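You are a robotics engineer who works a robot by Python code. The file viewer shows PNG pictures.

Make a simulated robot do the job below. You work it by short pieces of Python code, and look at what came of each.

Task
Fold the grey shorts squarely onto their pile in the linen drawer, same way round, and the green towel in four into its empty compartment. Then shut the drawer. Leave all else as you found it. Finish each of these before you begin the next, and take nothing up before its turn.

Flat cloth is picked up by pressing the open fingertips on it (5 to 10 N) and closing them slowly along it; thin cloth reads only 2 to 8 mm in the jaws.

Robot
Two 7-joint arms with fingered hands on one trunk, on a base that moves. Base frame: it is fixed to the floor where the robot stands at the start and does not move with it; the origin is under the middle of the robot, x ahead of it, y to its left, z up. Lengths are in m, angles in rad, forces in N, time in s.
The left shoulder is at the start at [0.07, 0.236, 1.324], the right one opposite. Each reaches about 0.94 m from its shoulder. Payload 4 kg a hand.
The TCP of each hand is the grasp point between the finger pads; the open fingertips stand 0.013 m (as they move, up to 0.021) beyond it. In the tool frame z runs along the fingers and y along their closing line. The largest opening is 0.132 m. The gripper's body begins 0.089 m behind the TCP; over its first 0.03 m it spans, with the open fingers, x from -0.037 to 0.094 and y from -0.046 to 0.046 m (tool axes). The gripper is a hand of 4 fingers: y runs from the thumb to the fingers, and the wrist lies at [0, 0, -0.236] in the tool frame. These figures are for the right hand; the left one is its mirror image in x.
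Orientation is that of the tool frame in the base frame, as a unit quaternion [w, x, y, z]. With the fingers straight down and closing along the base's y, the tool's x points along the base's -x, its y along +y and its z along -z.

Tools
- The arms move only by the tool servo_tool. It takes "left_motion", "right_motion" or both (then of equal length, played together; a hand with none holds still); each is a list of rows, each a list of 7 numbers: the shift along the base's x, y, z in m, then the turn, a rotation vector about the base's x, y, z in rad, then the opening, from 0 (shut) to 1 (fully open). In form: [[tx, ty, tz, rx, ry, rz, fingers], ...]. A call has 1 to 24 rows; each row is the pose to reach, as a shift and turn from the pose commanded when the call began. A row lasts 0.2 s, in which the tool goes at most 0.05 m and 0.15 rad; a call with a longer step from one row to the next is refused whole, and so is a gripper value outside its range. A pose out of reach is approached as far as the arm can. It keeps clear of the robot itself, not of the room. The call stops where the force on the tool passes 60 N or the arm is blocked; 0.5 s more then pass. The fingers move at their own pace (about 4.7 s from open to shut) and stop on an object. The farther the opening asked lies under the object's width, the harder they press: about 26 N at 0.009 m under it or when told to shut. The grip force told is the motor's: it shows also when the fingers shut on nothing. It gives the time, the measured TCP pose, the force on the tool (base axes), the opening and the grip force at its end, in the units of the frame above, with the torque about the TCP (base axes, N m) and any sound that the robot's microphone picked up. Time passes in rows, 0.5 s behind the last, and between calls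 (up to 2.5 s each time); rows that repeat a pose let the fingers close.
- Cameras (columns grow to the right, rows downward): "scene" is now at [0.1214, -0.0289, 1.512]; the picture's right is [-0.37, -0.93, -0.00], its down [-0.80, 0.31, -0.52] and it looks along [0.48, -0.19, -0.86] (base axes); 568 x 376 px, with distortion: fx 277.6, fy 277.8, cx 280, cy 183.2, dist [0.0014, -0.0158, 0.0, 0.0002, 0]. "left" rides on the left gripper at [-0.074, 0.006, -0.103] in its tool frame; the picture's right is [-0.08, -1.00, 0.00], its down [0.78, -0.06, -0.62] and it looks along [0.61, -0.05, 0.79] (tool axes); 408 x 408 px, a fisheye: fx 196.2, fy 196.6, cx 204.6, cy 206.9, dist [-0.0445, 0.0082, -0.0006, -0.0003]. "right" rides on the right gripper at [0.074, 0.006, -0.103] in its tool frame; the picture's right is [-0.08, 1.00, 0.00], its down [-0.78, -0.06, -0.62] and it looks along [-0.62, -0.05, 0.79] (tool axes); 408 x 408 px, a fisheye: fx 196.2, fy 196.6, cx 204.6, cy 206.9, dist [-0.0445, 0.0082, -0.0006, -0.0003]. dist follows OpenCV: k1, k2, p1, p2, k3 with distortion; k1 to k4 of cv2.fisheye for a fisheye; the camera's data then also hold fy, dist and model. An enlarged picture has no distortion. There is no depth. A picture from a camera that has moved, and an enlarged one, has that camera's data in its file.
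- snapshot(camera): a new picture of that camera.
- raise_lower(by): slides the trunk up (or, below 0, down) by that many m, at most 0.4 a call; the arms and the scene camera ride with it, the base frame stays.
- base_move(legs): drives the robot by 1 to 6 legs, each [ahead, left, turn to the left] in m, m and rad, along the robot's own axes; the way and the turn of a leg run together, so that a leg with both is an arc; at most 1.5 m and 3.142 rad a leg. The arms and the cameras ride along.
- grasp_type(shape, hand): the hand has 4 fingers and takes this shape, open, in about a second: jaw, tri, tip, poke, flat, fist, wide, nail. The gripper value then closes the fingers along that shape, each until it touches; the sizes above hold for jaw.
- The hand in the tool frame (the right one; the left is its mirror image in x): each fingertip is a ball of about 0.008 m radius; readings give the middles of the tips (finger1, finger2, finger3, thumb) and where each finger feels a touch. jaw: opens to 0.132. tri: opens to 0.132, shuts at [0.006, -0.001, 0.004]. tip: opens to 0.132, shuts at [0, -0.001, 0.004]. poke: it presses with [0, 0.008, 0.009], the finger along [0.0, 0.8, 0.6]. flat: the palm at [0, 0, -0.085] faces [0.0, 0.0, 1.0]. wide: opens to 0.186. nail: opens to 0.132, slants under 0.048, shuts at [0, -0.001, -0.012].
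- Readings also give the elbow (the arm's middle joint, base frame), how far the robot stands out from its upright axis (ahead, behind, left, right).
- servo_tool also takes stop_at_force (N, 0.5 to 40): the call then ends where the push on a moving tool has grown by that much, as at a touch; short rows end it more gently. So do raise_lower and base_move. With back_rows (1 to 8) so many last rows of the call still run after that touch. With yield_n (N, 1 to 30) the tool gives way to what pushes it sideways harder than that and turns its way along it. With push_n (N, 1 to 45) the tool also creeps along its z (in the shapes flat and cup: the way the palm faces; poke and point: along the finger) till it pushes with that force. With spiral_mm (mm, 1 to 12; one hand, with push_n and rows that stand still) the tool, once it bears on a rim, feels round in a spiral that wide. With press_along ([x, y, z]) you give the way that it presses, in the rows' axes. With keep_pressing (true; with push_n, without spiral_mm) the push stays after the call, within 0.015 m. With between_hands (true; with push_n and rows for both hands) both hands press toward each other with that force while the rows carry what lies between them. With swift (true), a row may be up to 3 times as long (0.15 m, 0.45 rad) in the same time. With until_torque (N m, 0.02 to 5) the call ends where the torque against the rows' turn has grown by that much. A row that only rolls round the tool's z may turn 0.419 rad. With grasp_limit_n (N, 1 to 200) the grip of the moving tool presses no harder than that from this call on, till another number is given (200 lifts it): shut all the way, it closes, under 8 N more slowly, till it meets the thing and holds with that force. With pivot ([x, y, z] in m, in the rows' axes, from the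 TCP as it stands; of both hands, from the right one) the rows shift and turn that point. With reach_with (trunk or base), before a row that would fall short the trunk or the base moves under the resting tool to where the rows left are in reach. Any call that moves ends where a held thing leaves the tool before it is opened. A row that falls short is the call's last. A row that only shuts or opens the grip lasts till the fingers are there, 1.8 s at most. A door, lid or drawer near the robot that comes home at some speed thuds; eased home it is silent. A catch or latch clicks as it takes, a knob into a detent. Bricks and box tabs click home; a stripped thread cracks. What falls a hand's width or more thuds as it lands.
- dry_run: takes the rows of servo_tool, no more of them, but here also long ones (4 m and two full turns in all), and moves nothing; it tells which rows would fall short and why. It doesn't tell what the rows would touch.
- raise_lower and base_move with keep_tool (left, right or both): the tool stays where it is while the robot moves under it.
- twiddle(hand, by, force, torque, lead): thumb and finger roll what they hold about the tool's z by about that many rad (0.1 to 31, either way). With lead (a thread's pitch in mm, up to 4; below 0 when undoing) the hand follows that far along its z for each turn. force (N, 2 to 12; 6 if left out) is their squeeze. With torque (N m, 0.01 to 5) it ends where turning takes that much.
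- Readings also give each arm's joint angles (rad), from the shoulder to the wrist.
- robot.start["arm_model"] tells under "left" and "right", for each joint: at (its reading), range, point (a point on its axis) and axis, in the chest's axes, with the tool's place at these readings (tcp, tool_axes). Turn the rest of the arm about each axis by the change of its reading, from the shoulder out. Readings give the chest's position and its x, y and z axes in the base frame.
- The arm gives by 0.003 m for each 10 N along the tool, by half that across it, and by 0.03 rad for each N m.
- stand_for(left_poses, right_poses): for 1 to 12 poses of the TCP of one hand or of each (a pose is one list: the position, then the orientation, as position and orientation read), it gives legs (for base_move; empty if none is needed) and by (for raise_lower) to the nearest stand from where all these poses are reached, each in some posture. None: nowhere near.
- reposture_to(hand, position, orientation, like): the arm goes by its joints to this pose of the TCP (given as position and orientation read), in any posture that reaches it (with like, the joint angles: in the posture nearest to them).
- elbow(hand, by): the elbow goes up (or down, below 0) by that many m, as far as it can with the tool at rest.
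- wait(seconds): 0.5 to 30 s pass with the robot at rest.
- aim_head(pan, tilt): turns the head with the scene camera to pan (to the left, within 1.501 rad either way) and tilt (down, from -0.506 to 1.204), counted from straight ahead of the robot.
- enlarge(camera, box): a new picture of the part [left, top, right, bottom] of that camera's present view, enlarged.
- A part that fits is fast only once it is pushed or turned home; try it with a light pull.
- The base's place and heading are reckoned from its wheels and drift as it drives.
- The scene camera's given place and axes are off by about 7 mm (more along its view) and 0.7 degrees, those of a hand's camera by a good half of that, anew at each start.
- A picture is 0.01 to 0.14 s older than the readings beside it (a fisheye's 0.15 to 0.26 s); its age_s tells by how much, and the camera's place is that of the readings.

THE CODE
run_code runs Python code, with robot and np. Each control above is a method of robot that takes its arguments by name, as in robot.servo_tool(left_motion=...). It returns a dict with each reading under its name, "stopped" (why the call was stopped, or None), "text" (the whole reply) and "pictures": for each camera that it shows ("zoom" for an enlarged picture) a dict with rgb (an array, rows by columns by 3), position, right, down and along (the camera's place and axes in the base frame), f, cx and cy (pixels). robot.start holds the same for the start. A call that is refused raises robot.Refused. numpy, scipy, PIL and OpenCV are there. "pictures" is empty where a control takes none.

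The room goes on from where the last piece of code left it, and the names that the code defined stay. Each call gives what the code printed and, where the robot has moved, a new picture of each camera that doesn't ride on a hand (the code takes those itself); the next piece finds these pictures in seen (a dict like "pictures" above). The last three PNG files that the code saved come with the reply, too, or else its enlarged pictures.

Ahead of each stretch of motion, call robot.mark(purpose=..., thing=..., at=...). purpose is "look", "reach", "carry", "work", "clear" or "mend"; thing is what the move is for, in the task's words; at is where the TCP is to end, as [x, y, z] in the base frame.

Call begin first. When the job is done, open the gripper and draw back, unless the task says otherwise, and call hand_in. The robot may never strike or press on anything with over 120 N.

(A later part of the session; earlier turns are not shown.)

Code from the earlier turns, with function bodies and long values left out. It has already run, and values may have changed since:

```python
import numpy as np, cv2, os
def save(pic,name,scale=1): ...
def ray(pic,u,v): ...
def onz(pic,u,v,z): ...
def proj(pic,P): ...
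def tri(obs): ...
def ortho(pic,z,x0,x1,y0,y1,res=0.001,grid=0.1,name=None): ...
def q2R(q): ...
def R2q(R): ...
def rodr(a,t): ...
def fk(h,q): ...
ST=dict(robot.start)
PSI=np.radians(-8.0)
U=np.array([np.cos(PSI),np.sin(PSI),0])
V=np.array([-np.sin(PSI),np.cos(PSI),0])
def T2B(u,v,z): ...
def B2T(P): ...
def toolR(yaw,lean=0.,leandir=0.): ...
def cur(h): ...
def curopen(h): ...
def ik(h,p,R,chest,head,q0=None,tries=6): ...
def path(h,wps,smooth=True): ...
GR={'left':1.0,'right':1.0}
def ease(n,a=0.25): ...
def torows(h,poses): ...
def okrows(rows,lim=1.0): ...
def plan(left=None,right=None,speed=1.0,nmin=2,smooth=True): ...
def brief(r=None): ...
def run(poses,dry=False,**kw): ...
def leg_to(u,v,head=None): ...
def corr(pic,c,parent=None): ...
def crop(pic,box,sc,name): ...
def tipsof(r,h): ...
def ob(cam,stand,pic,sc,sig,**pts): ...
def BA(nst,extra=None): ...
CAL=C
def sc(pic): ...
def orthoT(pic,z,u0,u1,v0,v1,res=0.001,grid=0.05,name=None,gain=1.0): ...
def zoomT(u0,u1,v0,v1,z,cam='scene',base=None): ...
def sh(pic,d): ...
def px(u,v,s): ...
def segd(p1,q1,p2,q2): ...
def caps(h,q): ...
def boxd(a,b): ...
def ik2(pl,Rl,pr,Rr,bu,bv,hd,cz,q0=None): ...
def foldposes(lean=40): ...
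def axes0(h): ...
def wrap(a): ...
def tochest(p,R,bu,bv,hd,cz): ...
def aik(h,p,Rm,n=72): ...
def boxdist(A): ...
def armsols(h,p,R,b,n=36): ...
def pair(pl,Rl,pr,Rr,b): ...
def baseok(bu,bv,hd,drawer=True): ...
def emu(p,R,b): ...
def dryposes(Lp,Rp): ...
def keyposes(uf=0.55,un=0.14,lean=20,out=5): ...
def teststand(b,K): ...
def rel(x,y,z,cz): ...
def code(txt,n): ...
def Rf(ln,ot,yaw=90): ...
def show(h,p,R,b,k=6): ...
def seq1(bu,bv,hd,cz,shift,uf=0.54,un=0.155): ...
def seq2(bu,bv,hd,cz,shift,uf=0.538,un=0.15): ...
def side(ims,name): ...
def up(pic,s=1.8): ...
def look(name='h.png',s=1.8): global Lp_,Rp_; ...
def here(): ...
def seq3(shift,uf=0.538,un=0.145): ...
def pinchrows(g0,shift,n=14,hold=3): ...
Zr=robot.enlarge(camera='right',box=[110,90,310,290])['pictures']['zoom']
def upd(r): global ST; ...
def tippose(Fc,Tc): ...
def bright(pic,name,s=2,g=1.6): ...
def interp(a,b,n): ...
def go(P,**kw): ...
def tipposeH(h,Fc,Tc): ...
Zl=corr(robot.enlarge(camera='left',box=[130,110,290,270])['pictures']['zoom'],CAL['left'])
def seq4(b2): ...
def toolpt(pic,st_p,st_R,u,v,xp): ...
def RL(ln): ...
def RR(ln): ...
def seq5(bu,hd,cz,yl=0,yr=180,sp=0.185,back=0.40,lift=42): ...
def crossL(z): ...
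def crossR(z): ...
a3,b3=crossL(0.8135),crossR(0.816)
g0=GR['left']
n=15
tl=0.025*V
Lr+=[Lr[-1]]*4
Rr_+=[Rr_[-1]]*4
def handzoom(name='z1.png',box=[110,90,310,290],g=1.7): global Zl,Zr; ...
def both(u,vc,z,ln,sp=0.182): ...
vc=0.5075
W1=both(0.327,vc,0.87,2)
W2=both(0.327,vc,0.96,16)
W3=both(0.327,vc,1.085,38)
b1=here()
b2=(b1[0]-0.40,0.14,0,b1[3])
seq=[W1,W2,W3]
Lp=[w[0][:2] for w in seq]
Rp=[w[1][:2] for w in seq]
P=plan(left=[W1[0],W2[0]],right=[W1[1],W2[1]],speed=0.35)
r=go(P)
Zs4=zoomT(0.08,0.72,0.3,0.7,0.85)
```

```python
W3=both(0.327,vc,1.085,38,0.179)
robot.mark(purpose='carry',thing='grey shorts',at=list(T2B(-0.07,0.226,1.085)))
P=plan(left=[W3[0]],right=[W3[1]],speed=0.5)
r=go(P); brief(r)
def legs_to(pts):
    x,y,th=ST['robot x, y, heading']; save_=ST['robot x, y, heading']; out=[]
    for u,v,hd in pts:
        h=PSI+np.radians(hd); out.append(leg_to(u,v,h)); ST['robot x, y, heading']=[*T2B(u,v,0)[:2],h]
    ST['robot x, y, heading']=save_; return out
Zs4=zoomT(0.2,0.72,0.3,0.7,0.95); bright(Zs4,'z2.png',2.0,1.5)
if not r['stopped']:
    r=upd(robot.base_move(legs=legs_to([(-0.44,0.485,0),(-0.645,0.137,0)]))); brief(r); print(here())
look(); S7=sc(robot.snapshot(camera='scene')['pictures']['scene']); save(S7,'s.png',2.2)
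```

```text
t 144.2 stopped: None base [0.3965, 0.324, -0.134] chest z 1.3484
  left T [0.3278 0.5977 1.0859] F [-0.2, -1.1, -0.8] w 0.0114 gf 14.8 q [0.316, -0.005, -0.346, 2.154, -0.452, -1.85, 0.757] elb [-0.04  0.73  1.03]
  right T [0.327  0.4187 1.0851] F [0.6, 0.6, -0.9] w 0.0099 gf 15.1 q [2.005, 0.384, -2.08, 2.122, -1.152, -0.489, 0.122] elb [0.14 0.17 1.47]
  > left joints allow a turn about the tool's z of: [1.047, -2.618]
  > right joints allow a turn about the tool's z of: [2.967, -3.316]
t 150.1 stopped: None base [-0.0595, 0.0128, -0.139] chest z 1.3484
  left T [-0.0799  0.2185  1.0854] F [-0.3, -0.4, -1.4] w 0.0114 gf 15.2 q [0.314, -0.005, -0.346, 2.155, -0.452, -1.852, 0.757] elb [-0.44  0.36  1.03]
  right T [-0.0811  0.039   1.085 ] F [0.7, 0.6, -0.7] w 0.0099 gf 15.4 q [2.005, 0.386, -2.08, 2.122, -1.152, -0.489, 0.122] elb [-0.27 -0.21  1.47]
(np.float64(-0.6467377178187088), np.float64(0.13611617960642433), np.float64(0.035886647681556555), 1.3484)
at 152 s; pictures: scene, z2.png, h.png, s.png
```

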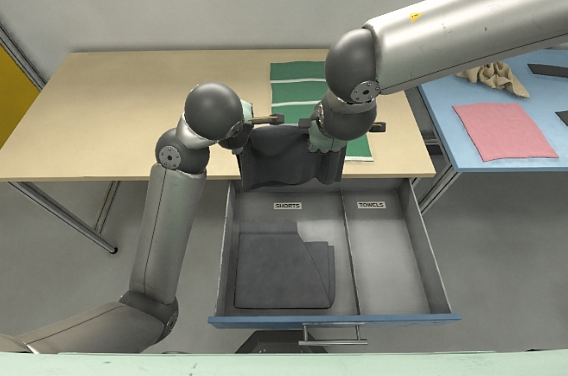

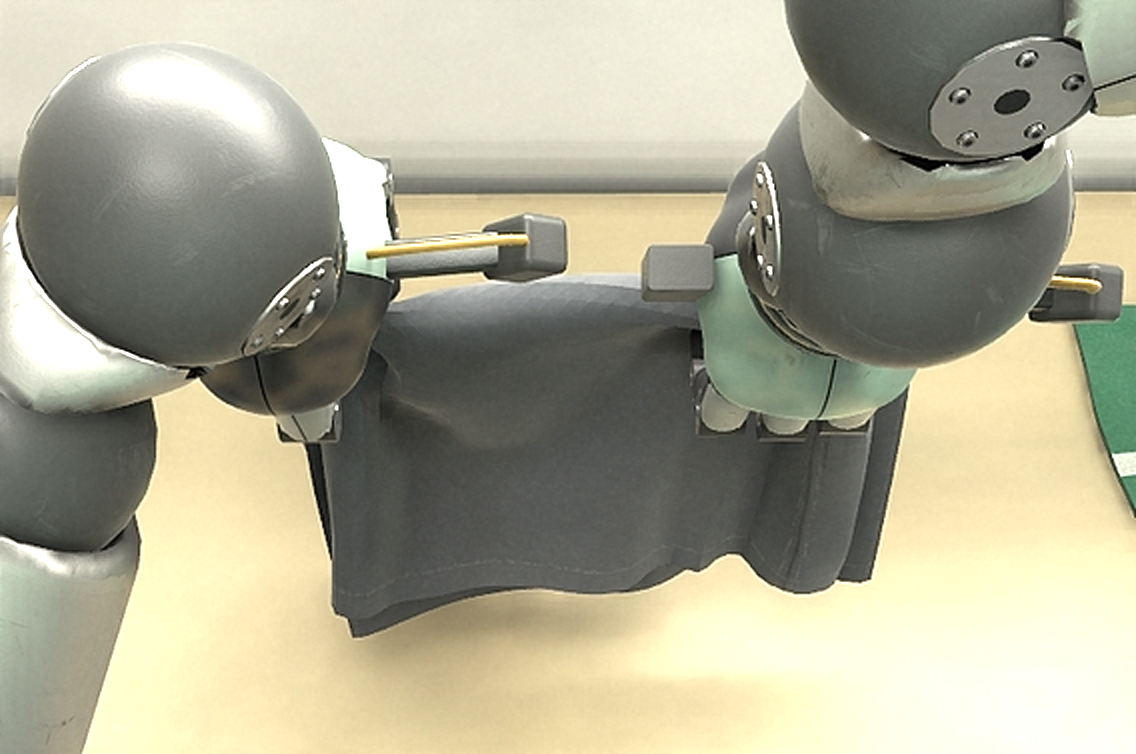

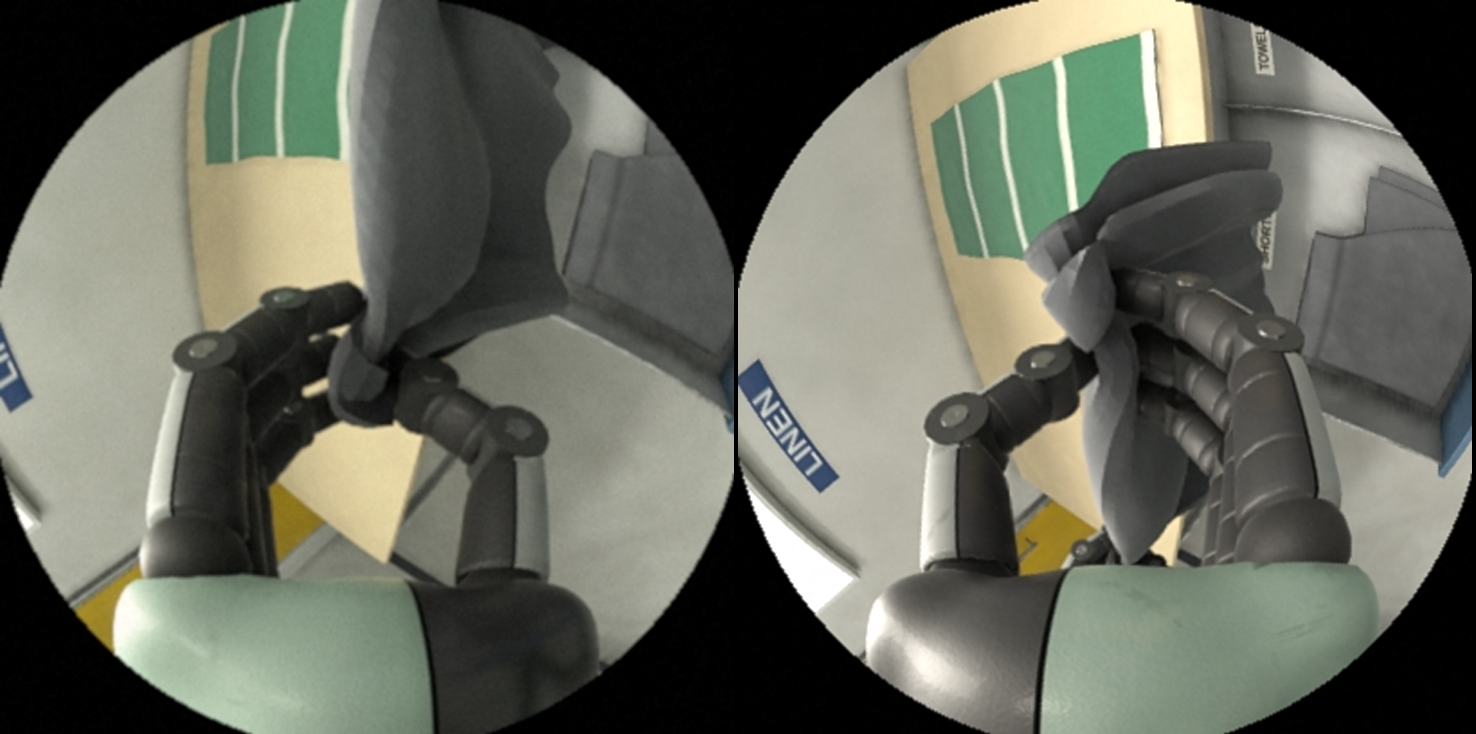

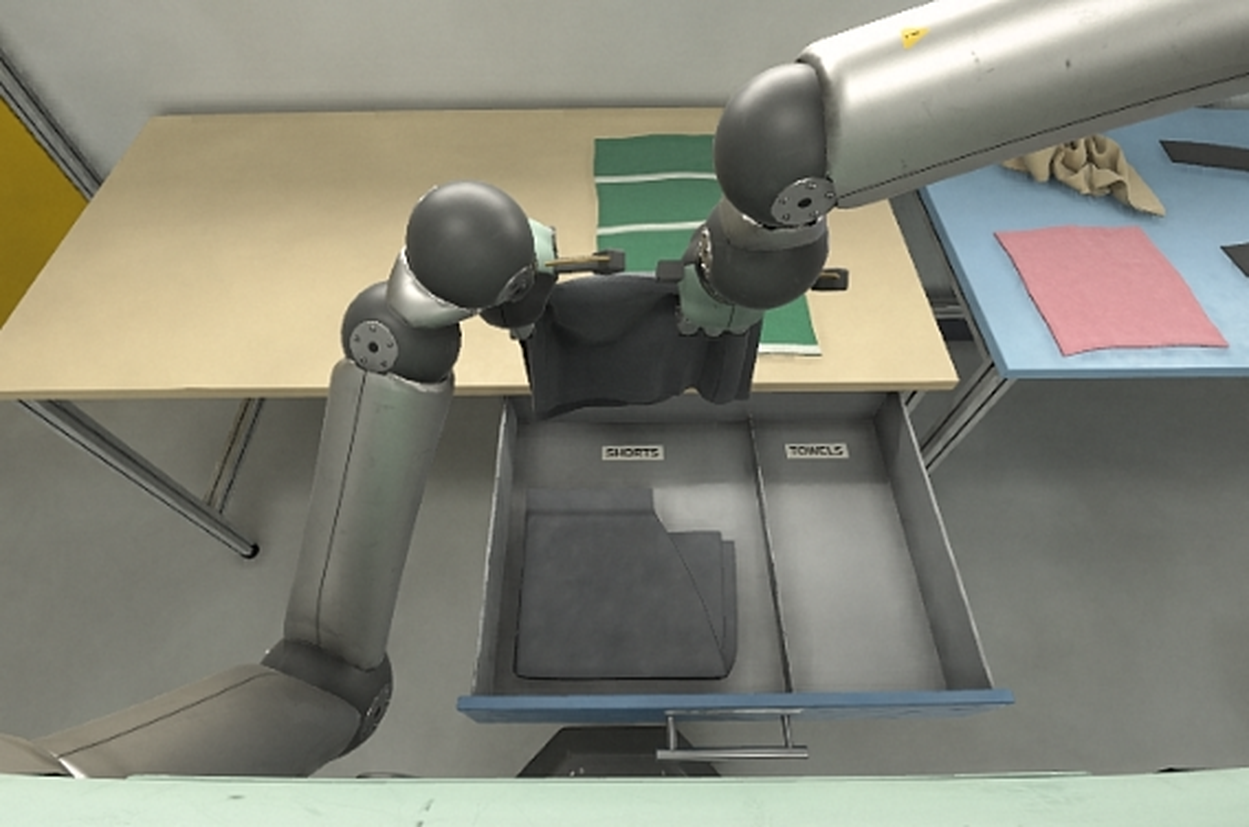

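```python
ZP2=zoomT(-0.47,0.0,-0.33,0.33,0.72); bright(ZP2,'z1.png',2.2,1.3)
a=orthoT(ZP2,0.678,-0.45,0.05,-0.33,0.33,res=0.0009,gain=1.4); b=orthoT(ZP2,0.77,-0.5,0.0,-0.35,0.35,res=0.0009,gain=1.3); side([a,b],'o.png')
ZC=zoomT(-0.1,0.0,-0.05,0.32,0.9); 
ZC=sc(robot.enlarge(camera='scene',box=[220,110,370,210])['pictures']['zoom']); bright(ZC,'z2.png',2,1.8)
```

```text
at 152 s; pictures: z1.png, o.png, z2.png
```

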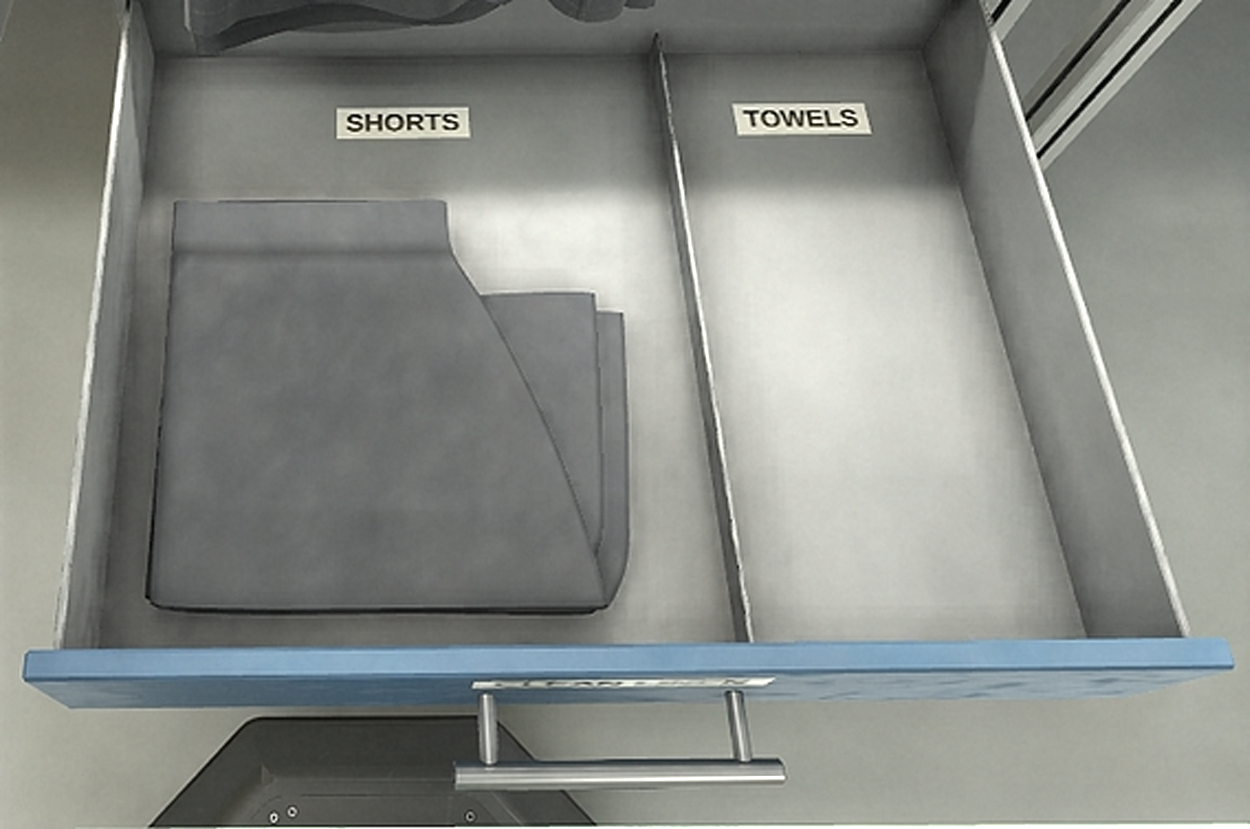

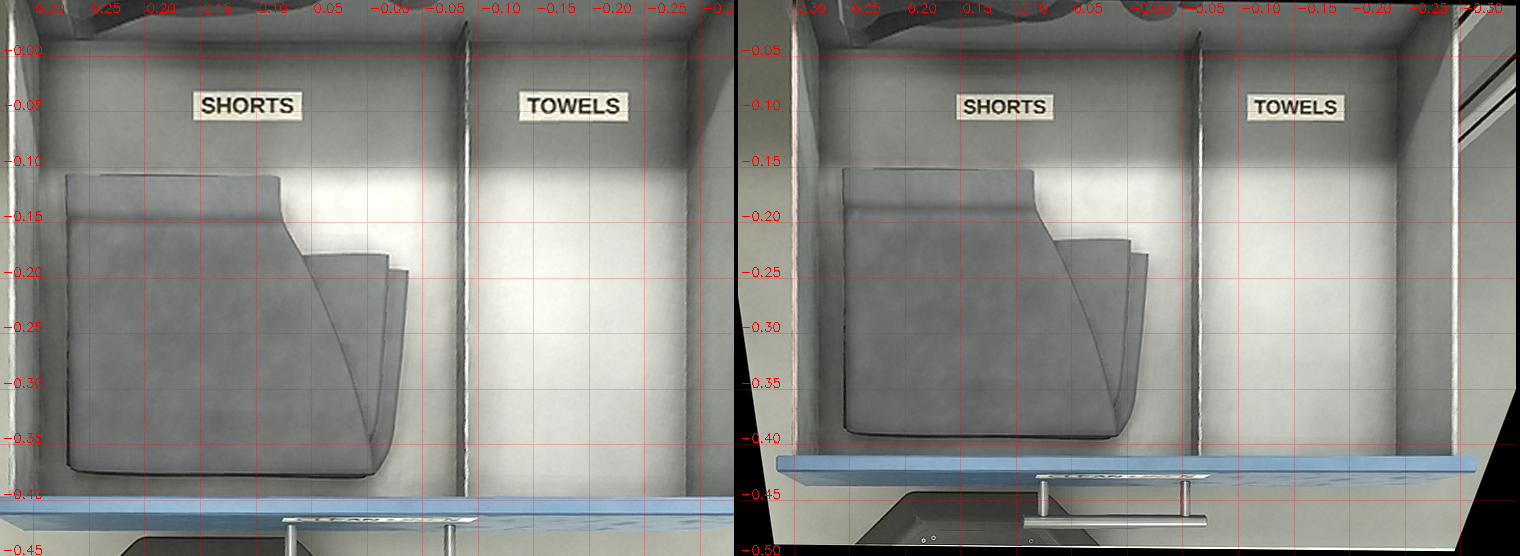

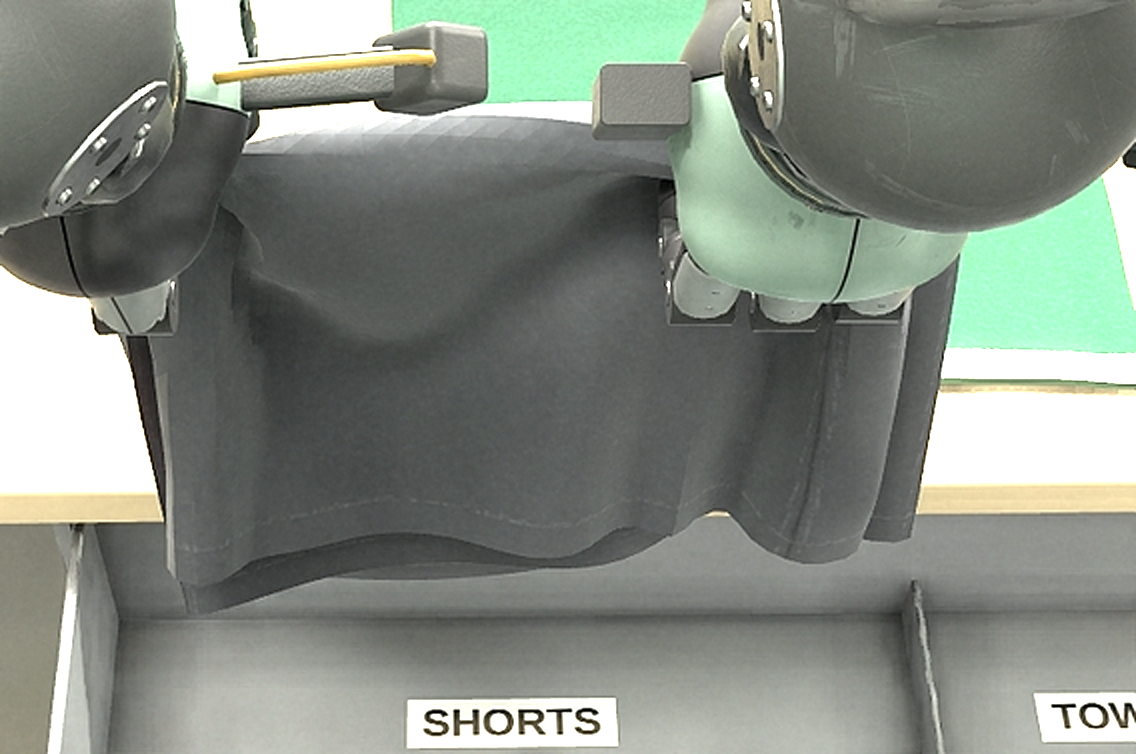

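```python
vc=0.1365; sp=0.179
Wp=[both(-0.072,vc,0.99,24,sp),both(-0.082,vc,0.93,17,sp),both(-0.132,vc,0.878,12,sp),both(-0.232,vc,0.795,8,sp),both(-0.315,vc,0.735,5,sp)]
P=plan(left=[w[0] for w in Wp],right=[w[1] for w in Wp],speed=0.55)
d=run(P,dry=True)
if 'every row' in d['text']:
    robot.mark(purpose='carry',thing='grey shorts onto their pile',at=list(T2B(-0.338,0.226,0.72)))
    r=go(P); brief(r)
look()
ZP3=zoomT(-0.45,0.0,-0.1,0.33,0.72); bright(ZP3,'z1.png',2.2,1.5)
a=orthoT(ZP3,0.69,-0.45,0.0,-0.12,0.33,res=0.0007,gain=1.5); b=orthoT(Lp_,0.69,-0.45,0.0,-0.12,0.33,res=0.0007,gain=1.7); side([a,b],'o.png')
```

```text
23 rows; dry: every row is in reach
left fingertips at the last pose, as now bent (base frame): [[0.288, 0.031, 0.732], [0.297, 0.054, 0.73], [0.295, 0.077, 0.732], [0.273, 0.057, 0.734]]
right fingertips at the last pose, as now bent (base frame): [[0.245, -0.143, 0.731], [0.243, -0.119, 0.729], [0.25, -0.097, 0.73], [0.265, -0.123, 0.735]]
t 156.9 stopped: None base [-0.0594, 0.0129, -0.139] chest z 1.3482
  left T [-0.3154  0.2265  0.7354] F [0.6, -1.0, -0.4] w 0.0076 gf 15.5 q [-0.223, 0.22, -0.515, 1.864, -0.321, -1.482, 0.885] elb [-0.63  0.43  1.01]
  right T [-0.3156  0.0477  0.7358] F [0.4, 0.1, -0.1] w 0.0099 gf 14.9 q [1.204, 0.302, -2.218, 1.812, -0.883, -0.602, -0.134] elb [-0.27 -0.18  1.21]
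  > left joints allow a turn about the tool's z of: [6.109, -3.84]
  > right joints allow a turn about the tool's z of: [6.283, -2.967]
at 157 s; pictures: scene, h.png, z1.png, o.png
```

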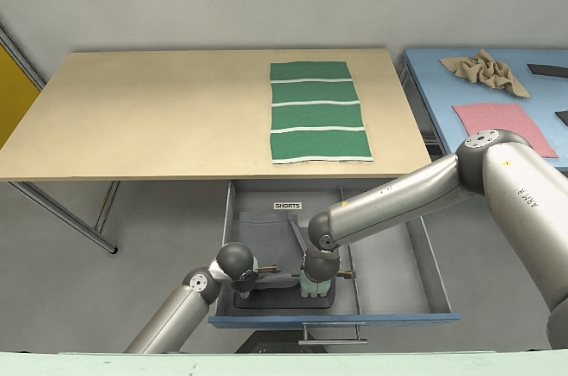

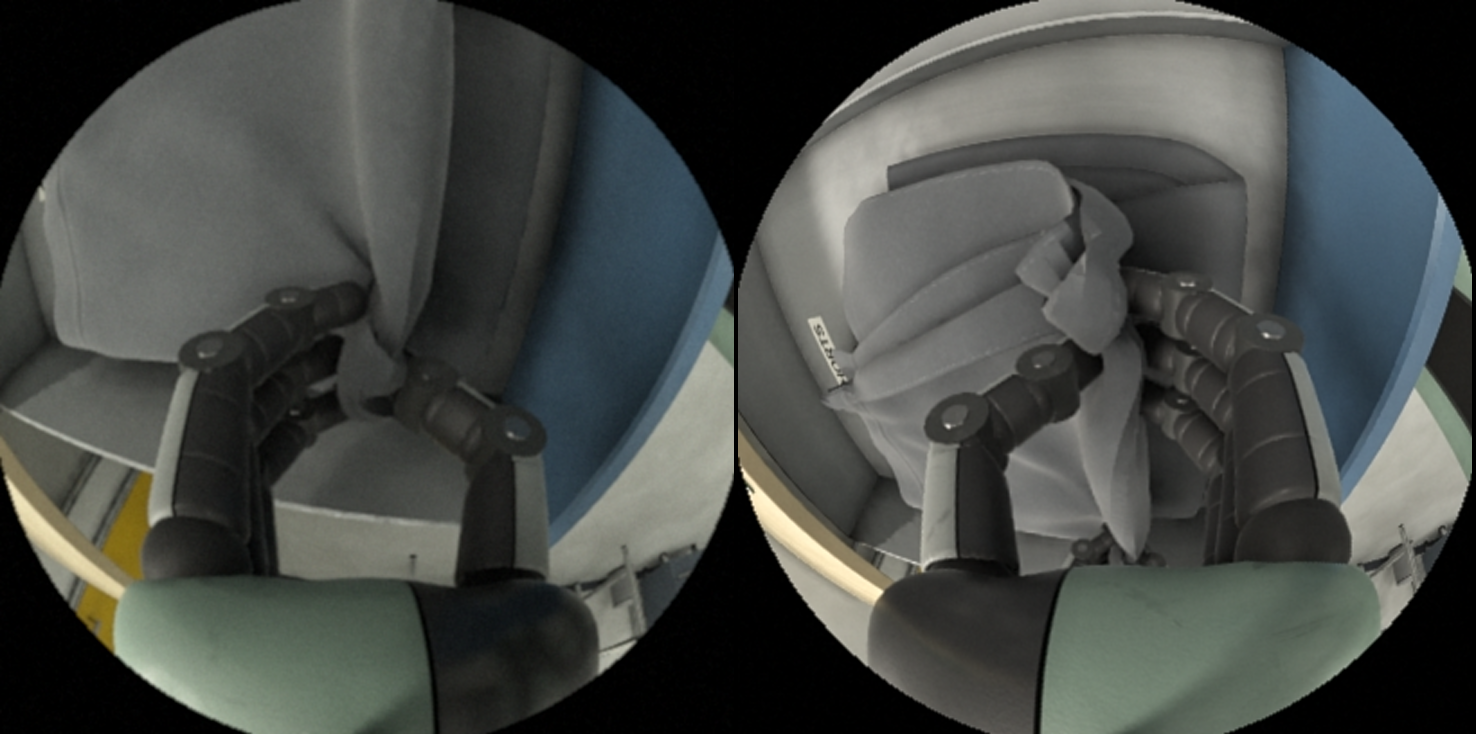

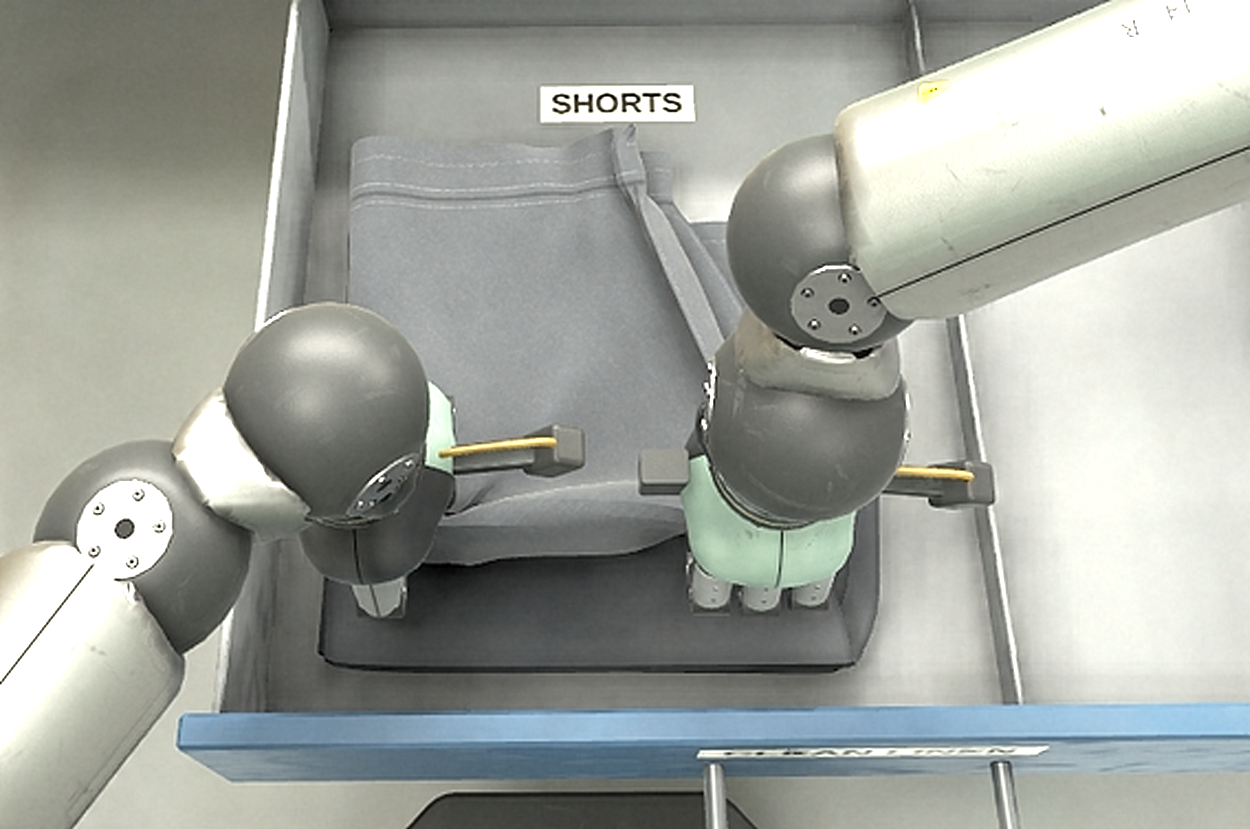

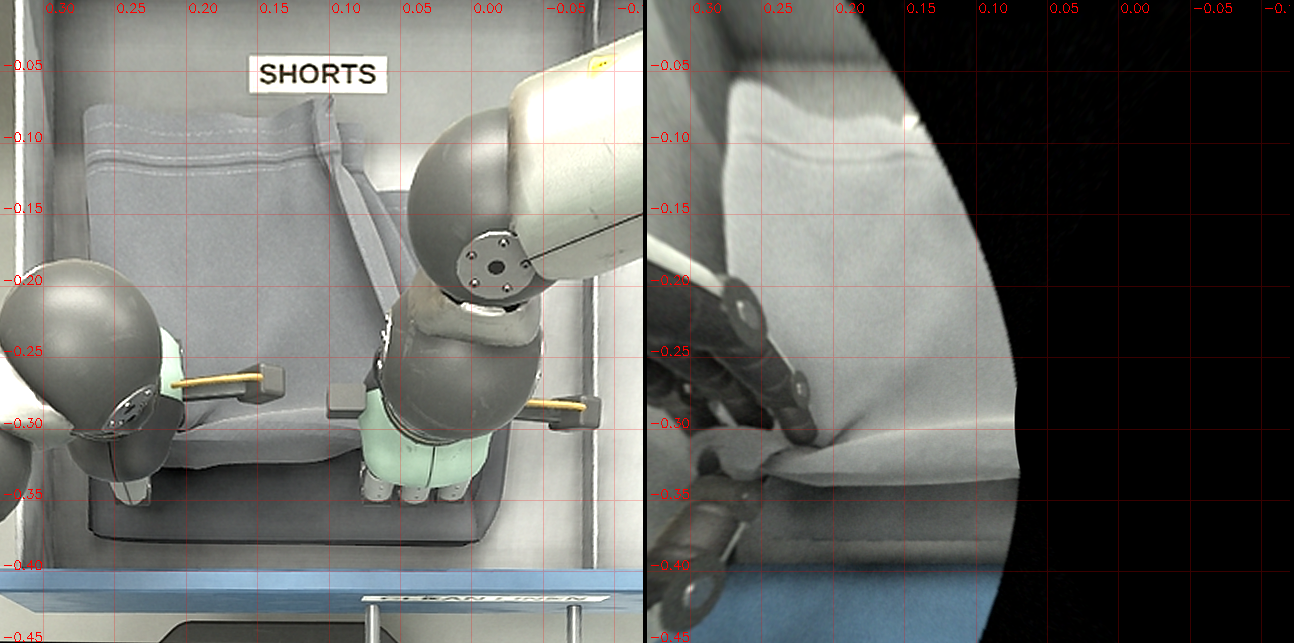

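```python
side([orthoT(p_,0.77,-0.46,-0.34,-0.1,0.33,res=0.0006,grid=0.02,gain=1.6) for p_ in (Lp_,Rp_)],'o.png')
for p_,pts in ((Lp_,[(565,250),(550,320),(580,100)]),(Rp_,[(1287-738,200),(1280-738,300)])):
    print([B2T(onz(p_,*px(u,v,1.8),0.655)).round(3) for u,v in pts])
```

```text
[array([-0.421,  0.184,  0.655]), array([-0.426,  0.232,  0.655]), array([-0.412,  0.092,  0.655])]
[array([-0.408,  0.002,  0.655]), array([-0.411,  0.064,  0.655])]
at 157 s; pictures: o.png
```

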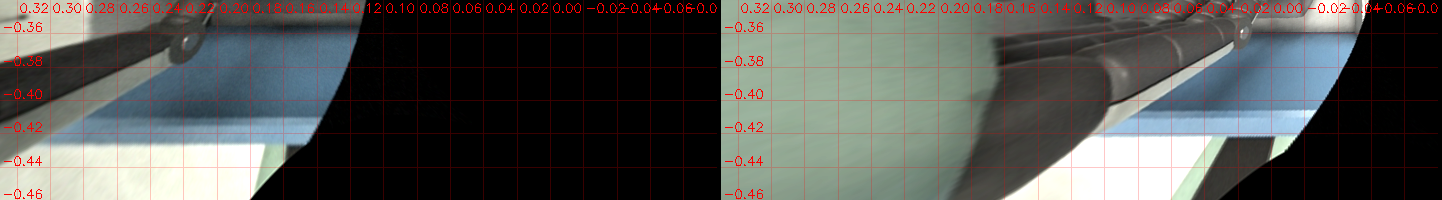

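```python
def bothg(u,vc,z,ln,g,sp=0.179): return [(w[0],w[1],g) for w in both(u,vc,z,ln,sp)]
s0=[(*cur('left'),0.),(*cur('right'),0.)]; s1=bothg(-0.343,0.136,0.722,2,0.)
r=go({'left':interp(s0[0],s1[0],4),'right':interp(s0[1],s1[1],4)}); brief(r)
s2=bothg(-0.342,0.136,0.722,1,0.2); s3=bothg(-0.342,0.136,0.775,1,0.24); s4=bothg(-0.30,0.136,0.86,10,0.35,0.23)
robot.mark(purpose='clear',thing='grey shorts',at=list(s4[0][0]))
P={h:interp(s1[i],s2[i],4)+[s2[i]]+interp(s2[i],s3[i],4)+interp(s3[i],s4[i],4) for i,h in enumerate(('left','right'))}
d=run(P,dry=True)
if 'every row' in d['text'] and not r['stopped']:
    r=go(P); brief(r)
look()
ZP3=zoomT(-0.45,0.0,-0.1,0.33,0.72); bright(ZP3,'z1.png',2.2,1.5)
a=orthoT(Lp_,0.695,-0.45,0.0,-0.12,0.33,res=0.0007,gain=1.7); b=orthoT(Rp_,0.695,-0.45,0.0,-0.12,0.33,res=0.0007,gain=1.5); side([a,b],'o.png')
```

```text
t 158.0 stopped: None base [-0.0594, 0.0129, -0.139] chest z 1.3479
  left T [-0.3431  0.2256  0.7223] F [1.6, -0.9, 1.0] w 0.0076 gf 15.3 q [-0.265, 0.218, -0.517, 1.857, -0.325, -1.478, 0.881] elb [-0.64  0.43  1.01]
  right T [-0.3429  0.0469  0.7216] F [0.8, 0.4, -0.3] w 0.0099 gf 15.2 q [1.126, 0.333, -2.173, 1.798, -0.895, -0.6, -0.183] elb [-0.29 -0.19  1.19]
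  > left joints allow a turn about the tool's z of: [6.109, -3.84]
  > right joints allow a turn about the tool's z of: [6.283, -2.967]
13 rows; dry: every row is in reach
left fingertips at the last pose, as now bent (base frame): [[0.306, 0.053, 0.857], [0.315, 0.076, 0.857], [0.313, 0.099, 0.857], [0.292, 0.079, 0.856]]
right fingertips at the last pose, as now bent (base frame): [[0.257, -0.172, 0.855], [0.255, -0.149, 0.852], [0.262, -0.126, 0.855], [0.276, -0.152, 0.86]]
t 161.3 stopped: None base [-0.0594, 0.0129, -0.139] chest z 1.3481
  left T [-0.3002  0.2512  0.8599] F [0.2, -0.3, -0.2] w 0.0445 gf 0.0 q [-0.319, 0.079, -0.305, 2.225, -0.426, -1.749, 0.73] elb [-0.66  0.39  1.01]
  right T [-0.3     0.0205  0.8603] F [0.0, 0.1, 0.2] w 0.0448 gf 0.0 q [1.401, 0.454, -2.079, 2.18, -1.178, -0.621, 0.103] elb [-0.26 -0.23  1.28]
  > left joints allow a turn about the tool's z of: [1.92, -2.618]
  > right joints allow a turn about the tool's z of: [2.967, -3.316]
at 161 s; pictures: scene, h.png, z1.png, o.png
```

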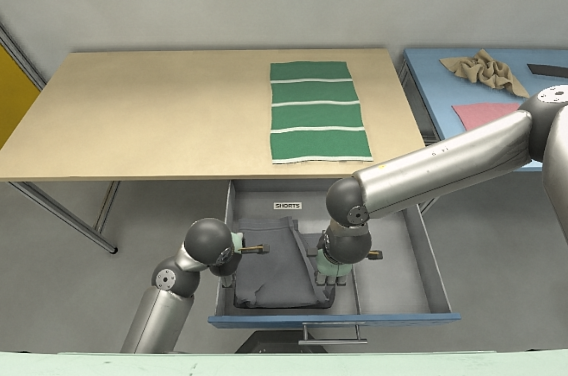

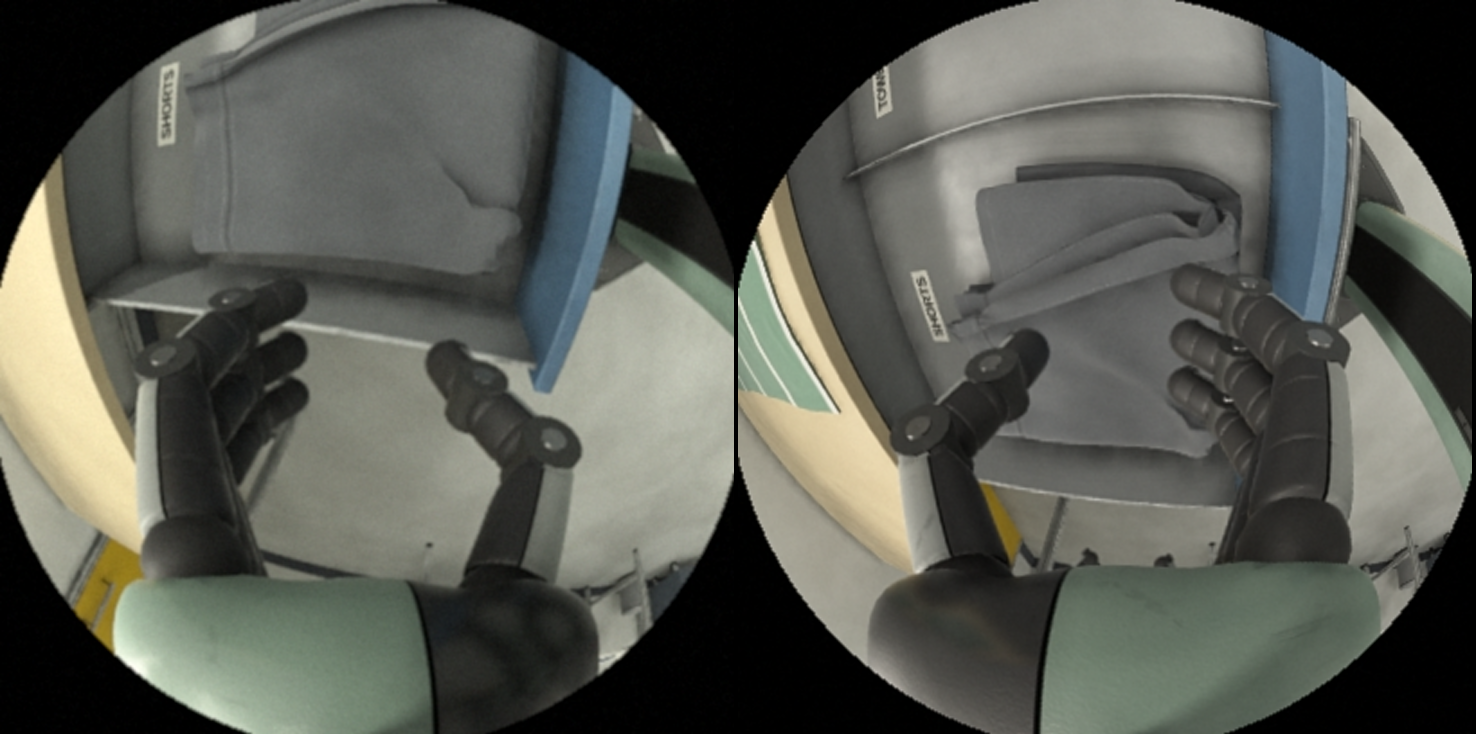

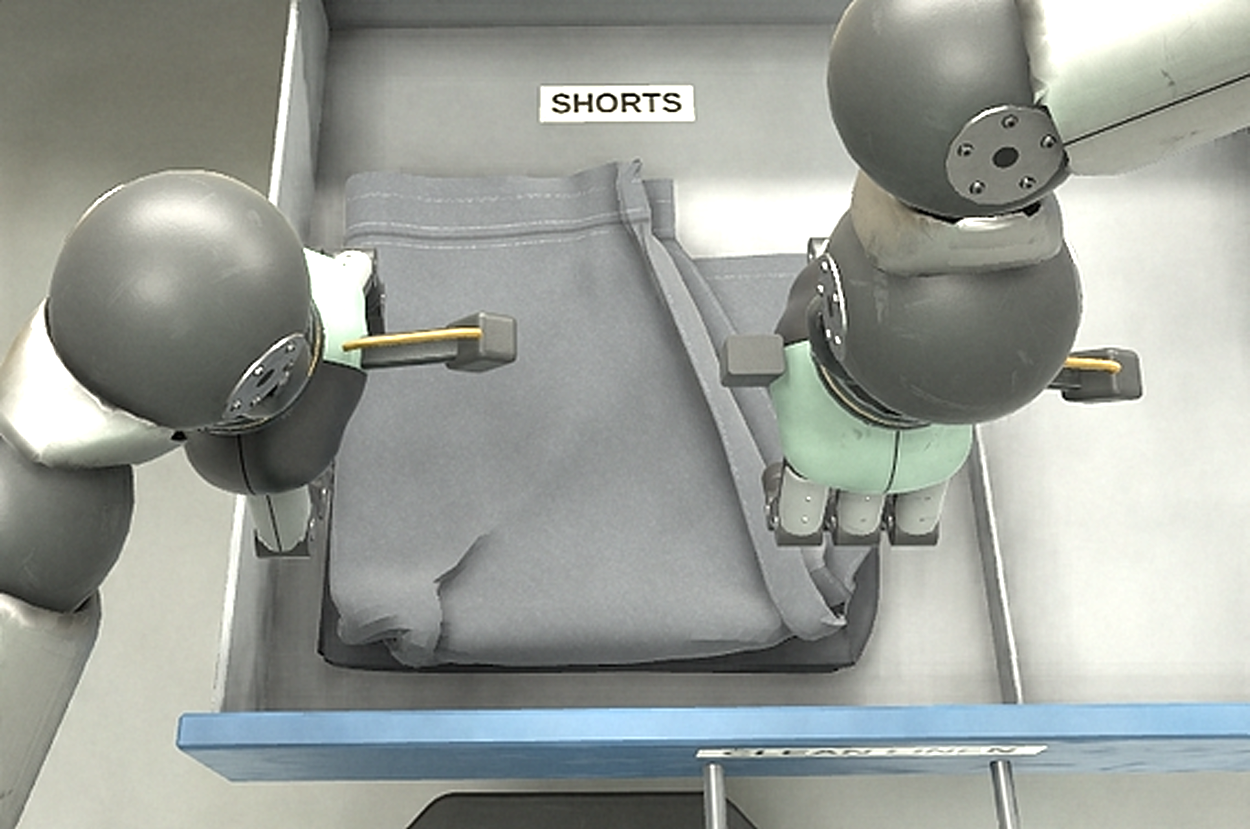

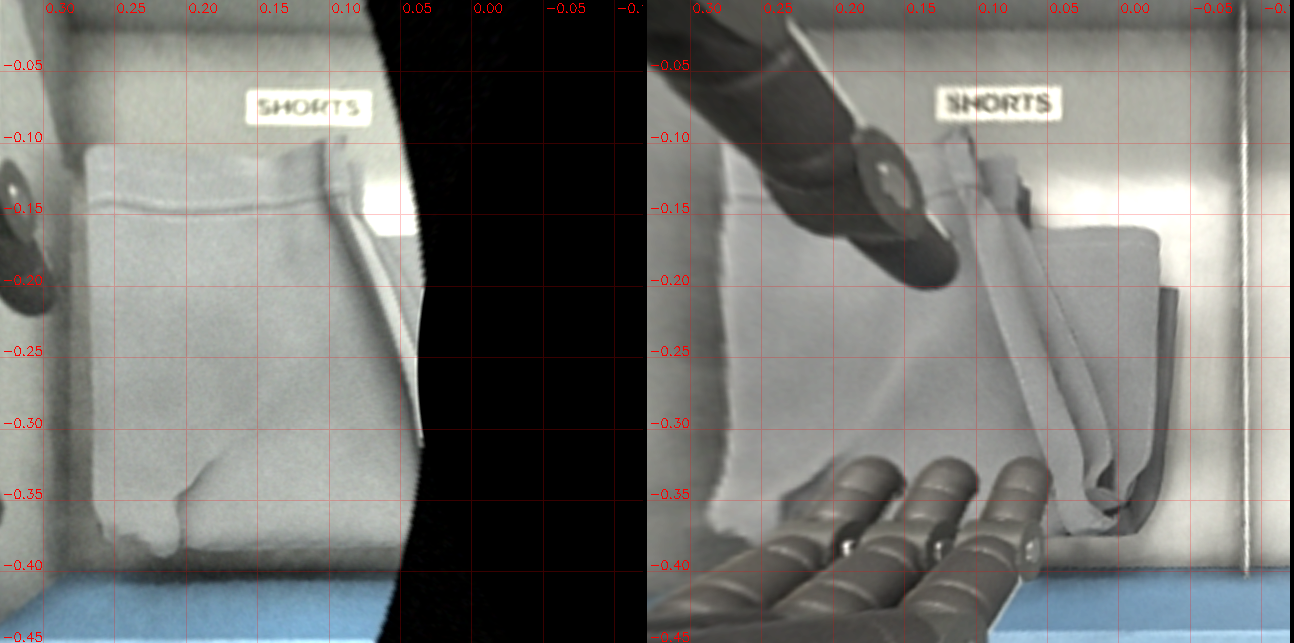

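```python
import inspect
print(here(), cur('left')[0], cur('right')[0])
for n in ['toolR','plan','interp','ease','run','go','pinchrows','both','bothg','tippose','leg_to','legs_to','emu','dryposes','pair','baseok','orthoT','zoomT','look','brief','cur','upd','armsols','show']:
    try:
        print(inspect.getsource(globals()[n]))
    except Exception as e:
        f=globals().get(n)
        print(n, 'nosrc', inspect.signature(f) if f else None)
S=robot.snapshot(camera='scene')
print(S.keys())
```

```text
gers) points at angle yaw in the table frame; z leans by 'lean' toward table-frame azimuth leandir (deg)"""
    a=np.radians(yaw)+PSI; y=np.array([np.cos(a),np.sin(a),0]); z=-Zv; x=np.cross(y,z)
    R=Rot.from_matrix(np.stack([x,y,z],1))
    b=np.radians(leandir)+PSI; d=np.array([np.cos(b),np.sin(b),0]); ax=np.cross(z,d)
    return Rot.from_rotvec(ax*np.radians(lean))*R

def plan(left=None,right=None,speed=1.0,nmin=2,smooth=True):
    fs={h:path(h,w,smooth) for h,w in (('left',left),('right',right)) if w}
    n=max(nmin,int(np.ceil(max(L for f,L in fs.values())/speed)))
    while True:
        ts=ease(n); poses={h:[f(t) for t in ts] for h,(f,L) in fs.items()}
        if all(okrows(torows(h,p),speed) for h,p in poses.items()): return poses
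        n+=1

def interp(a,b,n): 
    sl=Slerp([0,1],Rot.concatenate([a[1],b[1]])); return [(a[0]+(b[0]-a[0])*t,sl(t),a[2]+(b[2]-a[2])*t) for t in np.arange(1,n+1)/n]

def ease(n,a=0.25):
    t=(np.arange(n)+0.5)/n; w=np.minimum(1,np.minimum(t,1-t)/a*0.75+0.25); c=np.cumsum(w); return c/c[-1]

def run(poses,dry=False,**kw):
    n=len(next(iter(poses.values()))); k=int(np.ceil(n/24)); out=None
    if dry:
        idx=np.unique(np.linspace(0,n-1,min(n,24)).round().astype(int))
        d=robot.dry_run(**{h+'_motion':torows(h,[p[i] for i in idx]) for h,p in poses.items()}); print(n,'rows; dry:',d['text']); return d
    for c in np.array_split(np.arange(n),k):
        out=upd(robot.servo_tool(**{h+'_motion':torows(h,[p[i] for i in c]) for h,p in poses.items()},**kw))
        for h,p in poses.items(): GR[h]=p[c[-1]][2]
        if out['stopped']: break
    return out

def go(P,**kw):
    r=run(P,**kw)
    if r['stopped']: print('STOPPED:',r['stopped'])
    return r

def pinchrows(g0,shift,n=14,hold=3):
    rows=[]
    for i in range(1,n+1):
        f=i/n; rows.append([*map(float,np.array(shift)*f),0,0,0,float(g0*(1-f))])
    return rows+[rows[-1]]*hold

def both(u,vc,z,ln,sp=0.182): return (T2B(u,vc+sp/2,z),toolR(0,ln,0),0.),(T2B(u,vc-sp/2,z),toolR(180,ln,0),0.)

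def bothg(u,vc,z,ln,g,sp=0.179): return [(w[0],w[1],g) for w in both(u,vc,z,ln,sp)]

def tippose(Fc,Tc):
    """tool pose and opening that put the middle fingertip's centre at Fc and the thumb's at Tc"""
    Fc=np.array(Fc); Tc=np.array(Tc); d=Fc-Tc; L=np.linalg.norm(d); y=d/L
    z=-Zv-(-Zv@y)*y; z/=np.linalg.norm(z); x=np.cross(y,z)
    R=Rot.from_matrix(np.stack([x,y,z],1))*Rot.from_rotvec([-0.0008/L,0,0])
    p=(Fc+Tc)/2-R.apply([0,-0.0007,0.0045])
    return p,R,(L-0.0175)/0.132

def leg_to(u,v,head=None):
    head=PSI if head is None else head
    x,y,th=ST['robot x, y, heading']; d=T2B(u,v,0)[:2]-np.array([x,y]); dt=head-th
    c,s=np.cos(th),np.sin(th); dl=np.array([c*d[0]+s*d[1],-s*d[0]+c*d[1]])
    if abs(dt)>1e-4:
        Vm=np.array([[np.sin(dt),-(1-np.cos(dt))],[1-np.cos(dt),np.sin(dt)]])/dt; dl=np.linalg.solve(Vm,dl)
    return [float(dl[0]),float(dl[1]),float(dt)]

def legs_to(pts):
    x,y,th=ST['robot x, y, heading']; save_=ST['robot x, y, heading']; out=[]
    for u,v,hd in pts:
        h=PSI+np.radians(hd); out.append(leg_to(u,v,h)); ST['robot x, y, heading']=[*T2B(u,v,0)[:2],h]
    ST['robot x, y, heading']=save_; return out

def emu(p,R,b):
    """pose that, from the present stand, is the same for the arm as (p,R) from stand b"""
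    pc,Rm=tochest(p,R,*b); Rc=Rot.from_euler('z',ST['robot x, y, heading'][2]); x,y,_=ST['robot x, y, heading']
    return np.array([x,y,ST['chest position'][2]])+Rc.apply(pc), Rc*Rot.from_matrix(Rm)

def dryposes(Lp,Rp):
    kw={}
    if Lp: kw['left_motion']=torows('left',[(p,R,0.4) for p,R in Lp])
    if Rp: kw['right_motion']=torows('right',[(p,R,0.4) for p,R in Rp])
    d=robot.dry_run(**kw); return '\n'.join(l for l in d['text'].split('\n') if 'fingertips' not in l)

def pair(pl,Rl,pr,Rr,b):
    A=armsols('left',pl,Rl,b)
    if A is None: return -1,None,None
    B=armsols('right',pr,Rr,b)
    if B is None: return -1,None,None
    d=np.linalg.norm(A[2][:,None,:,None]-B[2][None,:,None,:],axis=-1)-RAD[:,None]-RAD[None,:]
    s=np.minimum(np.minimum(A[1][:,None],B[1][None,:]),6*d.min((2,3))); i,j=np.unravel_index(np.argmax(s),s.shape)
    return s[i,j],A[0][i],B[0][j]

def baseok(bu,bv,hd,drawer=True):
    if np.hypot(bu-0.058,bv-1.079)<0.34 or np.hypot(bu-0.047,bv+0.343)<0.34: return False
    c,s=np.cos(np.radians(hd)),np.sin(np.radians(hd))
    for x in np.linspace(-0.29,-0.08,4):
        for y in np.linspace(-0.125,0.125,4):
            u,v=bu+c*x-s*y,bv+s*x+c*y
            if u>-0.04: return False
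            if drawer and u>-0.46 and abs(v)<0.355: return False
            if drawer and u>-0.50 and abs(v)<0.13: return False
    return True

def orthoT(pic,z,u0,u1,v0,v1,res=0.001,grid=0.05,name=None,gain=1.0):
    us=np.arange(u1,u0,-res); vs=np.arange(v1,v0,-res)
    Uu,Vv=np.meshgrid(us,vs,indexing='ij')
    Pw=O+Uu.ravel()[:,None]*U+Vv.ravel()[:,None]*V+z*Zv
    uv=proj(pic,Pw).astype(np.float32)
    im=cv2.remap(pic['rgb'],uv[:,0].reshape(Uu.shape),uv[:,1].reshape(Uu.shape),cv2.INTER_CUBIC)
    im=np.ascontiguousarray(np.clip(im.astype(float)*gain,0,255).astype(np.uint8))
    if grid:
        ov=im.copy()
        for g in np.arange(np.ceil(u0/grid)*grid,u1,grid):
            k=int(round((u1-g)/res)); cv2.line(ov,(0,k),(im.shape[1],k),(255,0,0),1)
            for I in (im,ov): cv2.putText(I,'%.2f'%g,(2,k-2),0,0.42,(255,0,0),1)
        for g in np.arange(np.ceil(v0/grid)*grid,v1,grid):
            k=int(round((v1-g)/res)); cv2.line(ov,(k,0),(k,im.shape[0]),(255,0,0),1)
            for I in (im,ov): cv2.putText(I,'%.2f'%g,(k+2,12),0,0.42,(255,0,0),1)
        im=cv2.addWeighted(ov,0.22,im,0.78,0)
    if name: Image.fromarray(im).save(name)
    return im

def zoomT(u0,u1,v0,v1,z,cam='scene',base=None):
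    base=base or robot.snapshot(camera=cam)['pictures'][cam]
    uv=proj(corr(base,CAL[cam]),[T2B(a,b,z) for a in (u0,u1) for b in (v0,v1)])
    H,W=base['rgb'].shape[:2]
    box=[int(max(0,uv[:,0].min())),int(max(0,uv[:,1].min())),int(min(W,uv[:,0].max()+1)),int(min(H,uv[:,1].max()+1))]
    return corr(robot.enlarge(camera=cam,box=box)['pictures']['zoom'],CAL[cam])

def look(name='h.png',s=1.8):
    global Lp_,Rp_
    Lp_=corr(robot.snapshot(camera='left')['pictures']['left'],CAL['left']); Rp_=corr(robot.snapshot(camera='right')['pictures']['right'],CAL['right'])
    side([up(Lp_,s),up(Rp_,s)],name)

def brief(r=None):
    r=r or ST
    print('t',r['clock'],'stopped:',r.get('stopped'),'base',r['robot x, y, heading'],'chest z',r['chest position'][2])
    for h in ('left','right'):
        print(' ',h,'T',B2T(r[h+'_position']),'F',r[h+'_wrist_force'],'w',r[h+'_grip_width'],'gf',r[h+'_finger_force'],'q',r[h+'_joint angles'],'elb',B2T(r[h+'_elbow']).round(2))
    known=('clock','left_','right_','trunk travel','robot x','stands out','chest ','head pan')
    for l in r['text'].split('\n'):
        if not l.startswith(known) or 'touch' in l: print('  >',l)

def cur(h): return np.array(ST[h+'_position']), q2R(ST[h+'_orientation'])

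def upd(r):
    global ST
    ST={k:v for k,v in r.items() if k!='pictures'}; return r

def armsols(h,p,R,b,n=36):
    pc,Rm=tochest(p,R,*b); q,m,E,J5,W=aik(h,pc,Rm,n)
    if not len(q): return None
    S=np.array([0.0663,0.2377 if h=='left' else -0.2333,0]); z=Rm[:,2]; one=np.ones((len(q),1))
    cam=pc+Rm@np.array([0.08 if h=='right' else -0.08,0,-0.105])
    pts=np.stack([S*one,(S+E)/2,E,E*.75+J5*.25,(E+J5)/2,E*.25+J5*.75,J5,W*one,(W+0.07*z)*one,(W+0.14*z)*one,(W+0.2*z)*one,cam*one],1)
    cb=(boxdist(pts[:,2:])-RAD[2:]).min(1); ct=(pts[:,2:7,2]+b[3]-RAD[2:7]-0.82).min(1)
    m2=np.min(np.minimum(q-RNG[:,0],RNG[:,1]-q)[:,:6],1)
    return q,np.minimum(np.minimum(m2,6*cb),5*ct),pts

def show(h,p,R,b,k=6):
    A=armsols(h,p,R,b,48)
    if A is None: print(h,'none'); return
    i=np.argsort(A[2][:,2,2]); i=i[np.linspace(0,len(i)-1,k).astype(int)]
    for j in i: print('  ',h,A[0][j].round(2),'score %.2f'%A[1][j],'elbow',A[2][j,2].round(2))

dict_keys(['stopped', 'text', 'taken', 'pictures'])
at 161 s; pictures: none, as the robot has not moved
```

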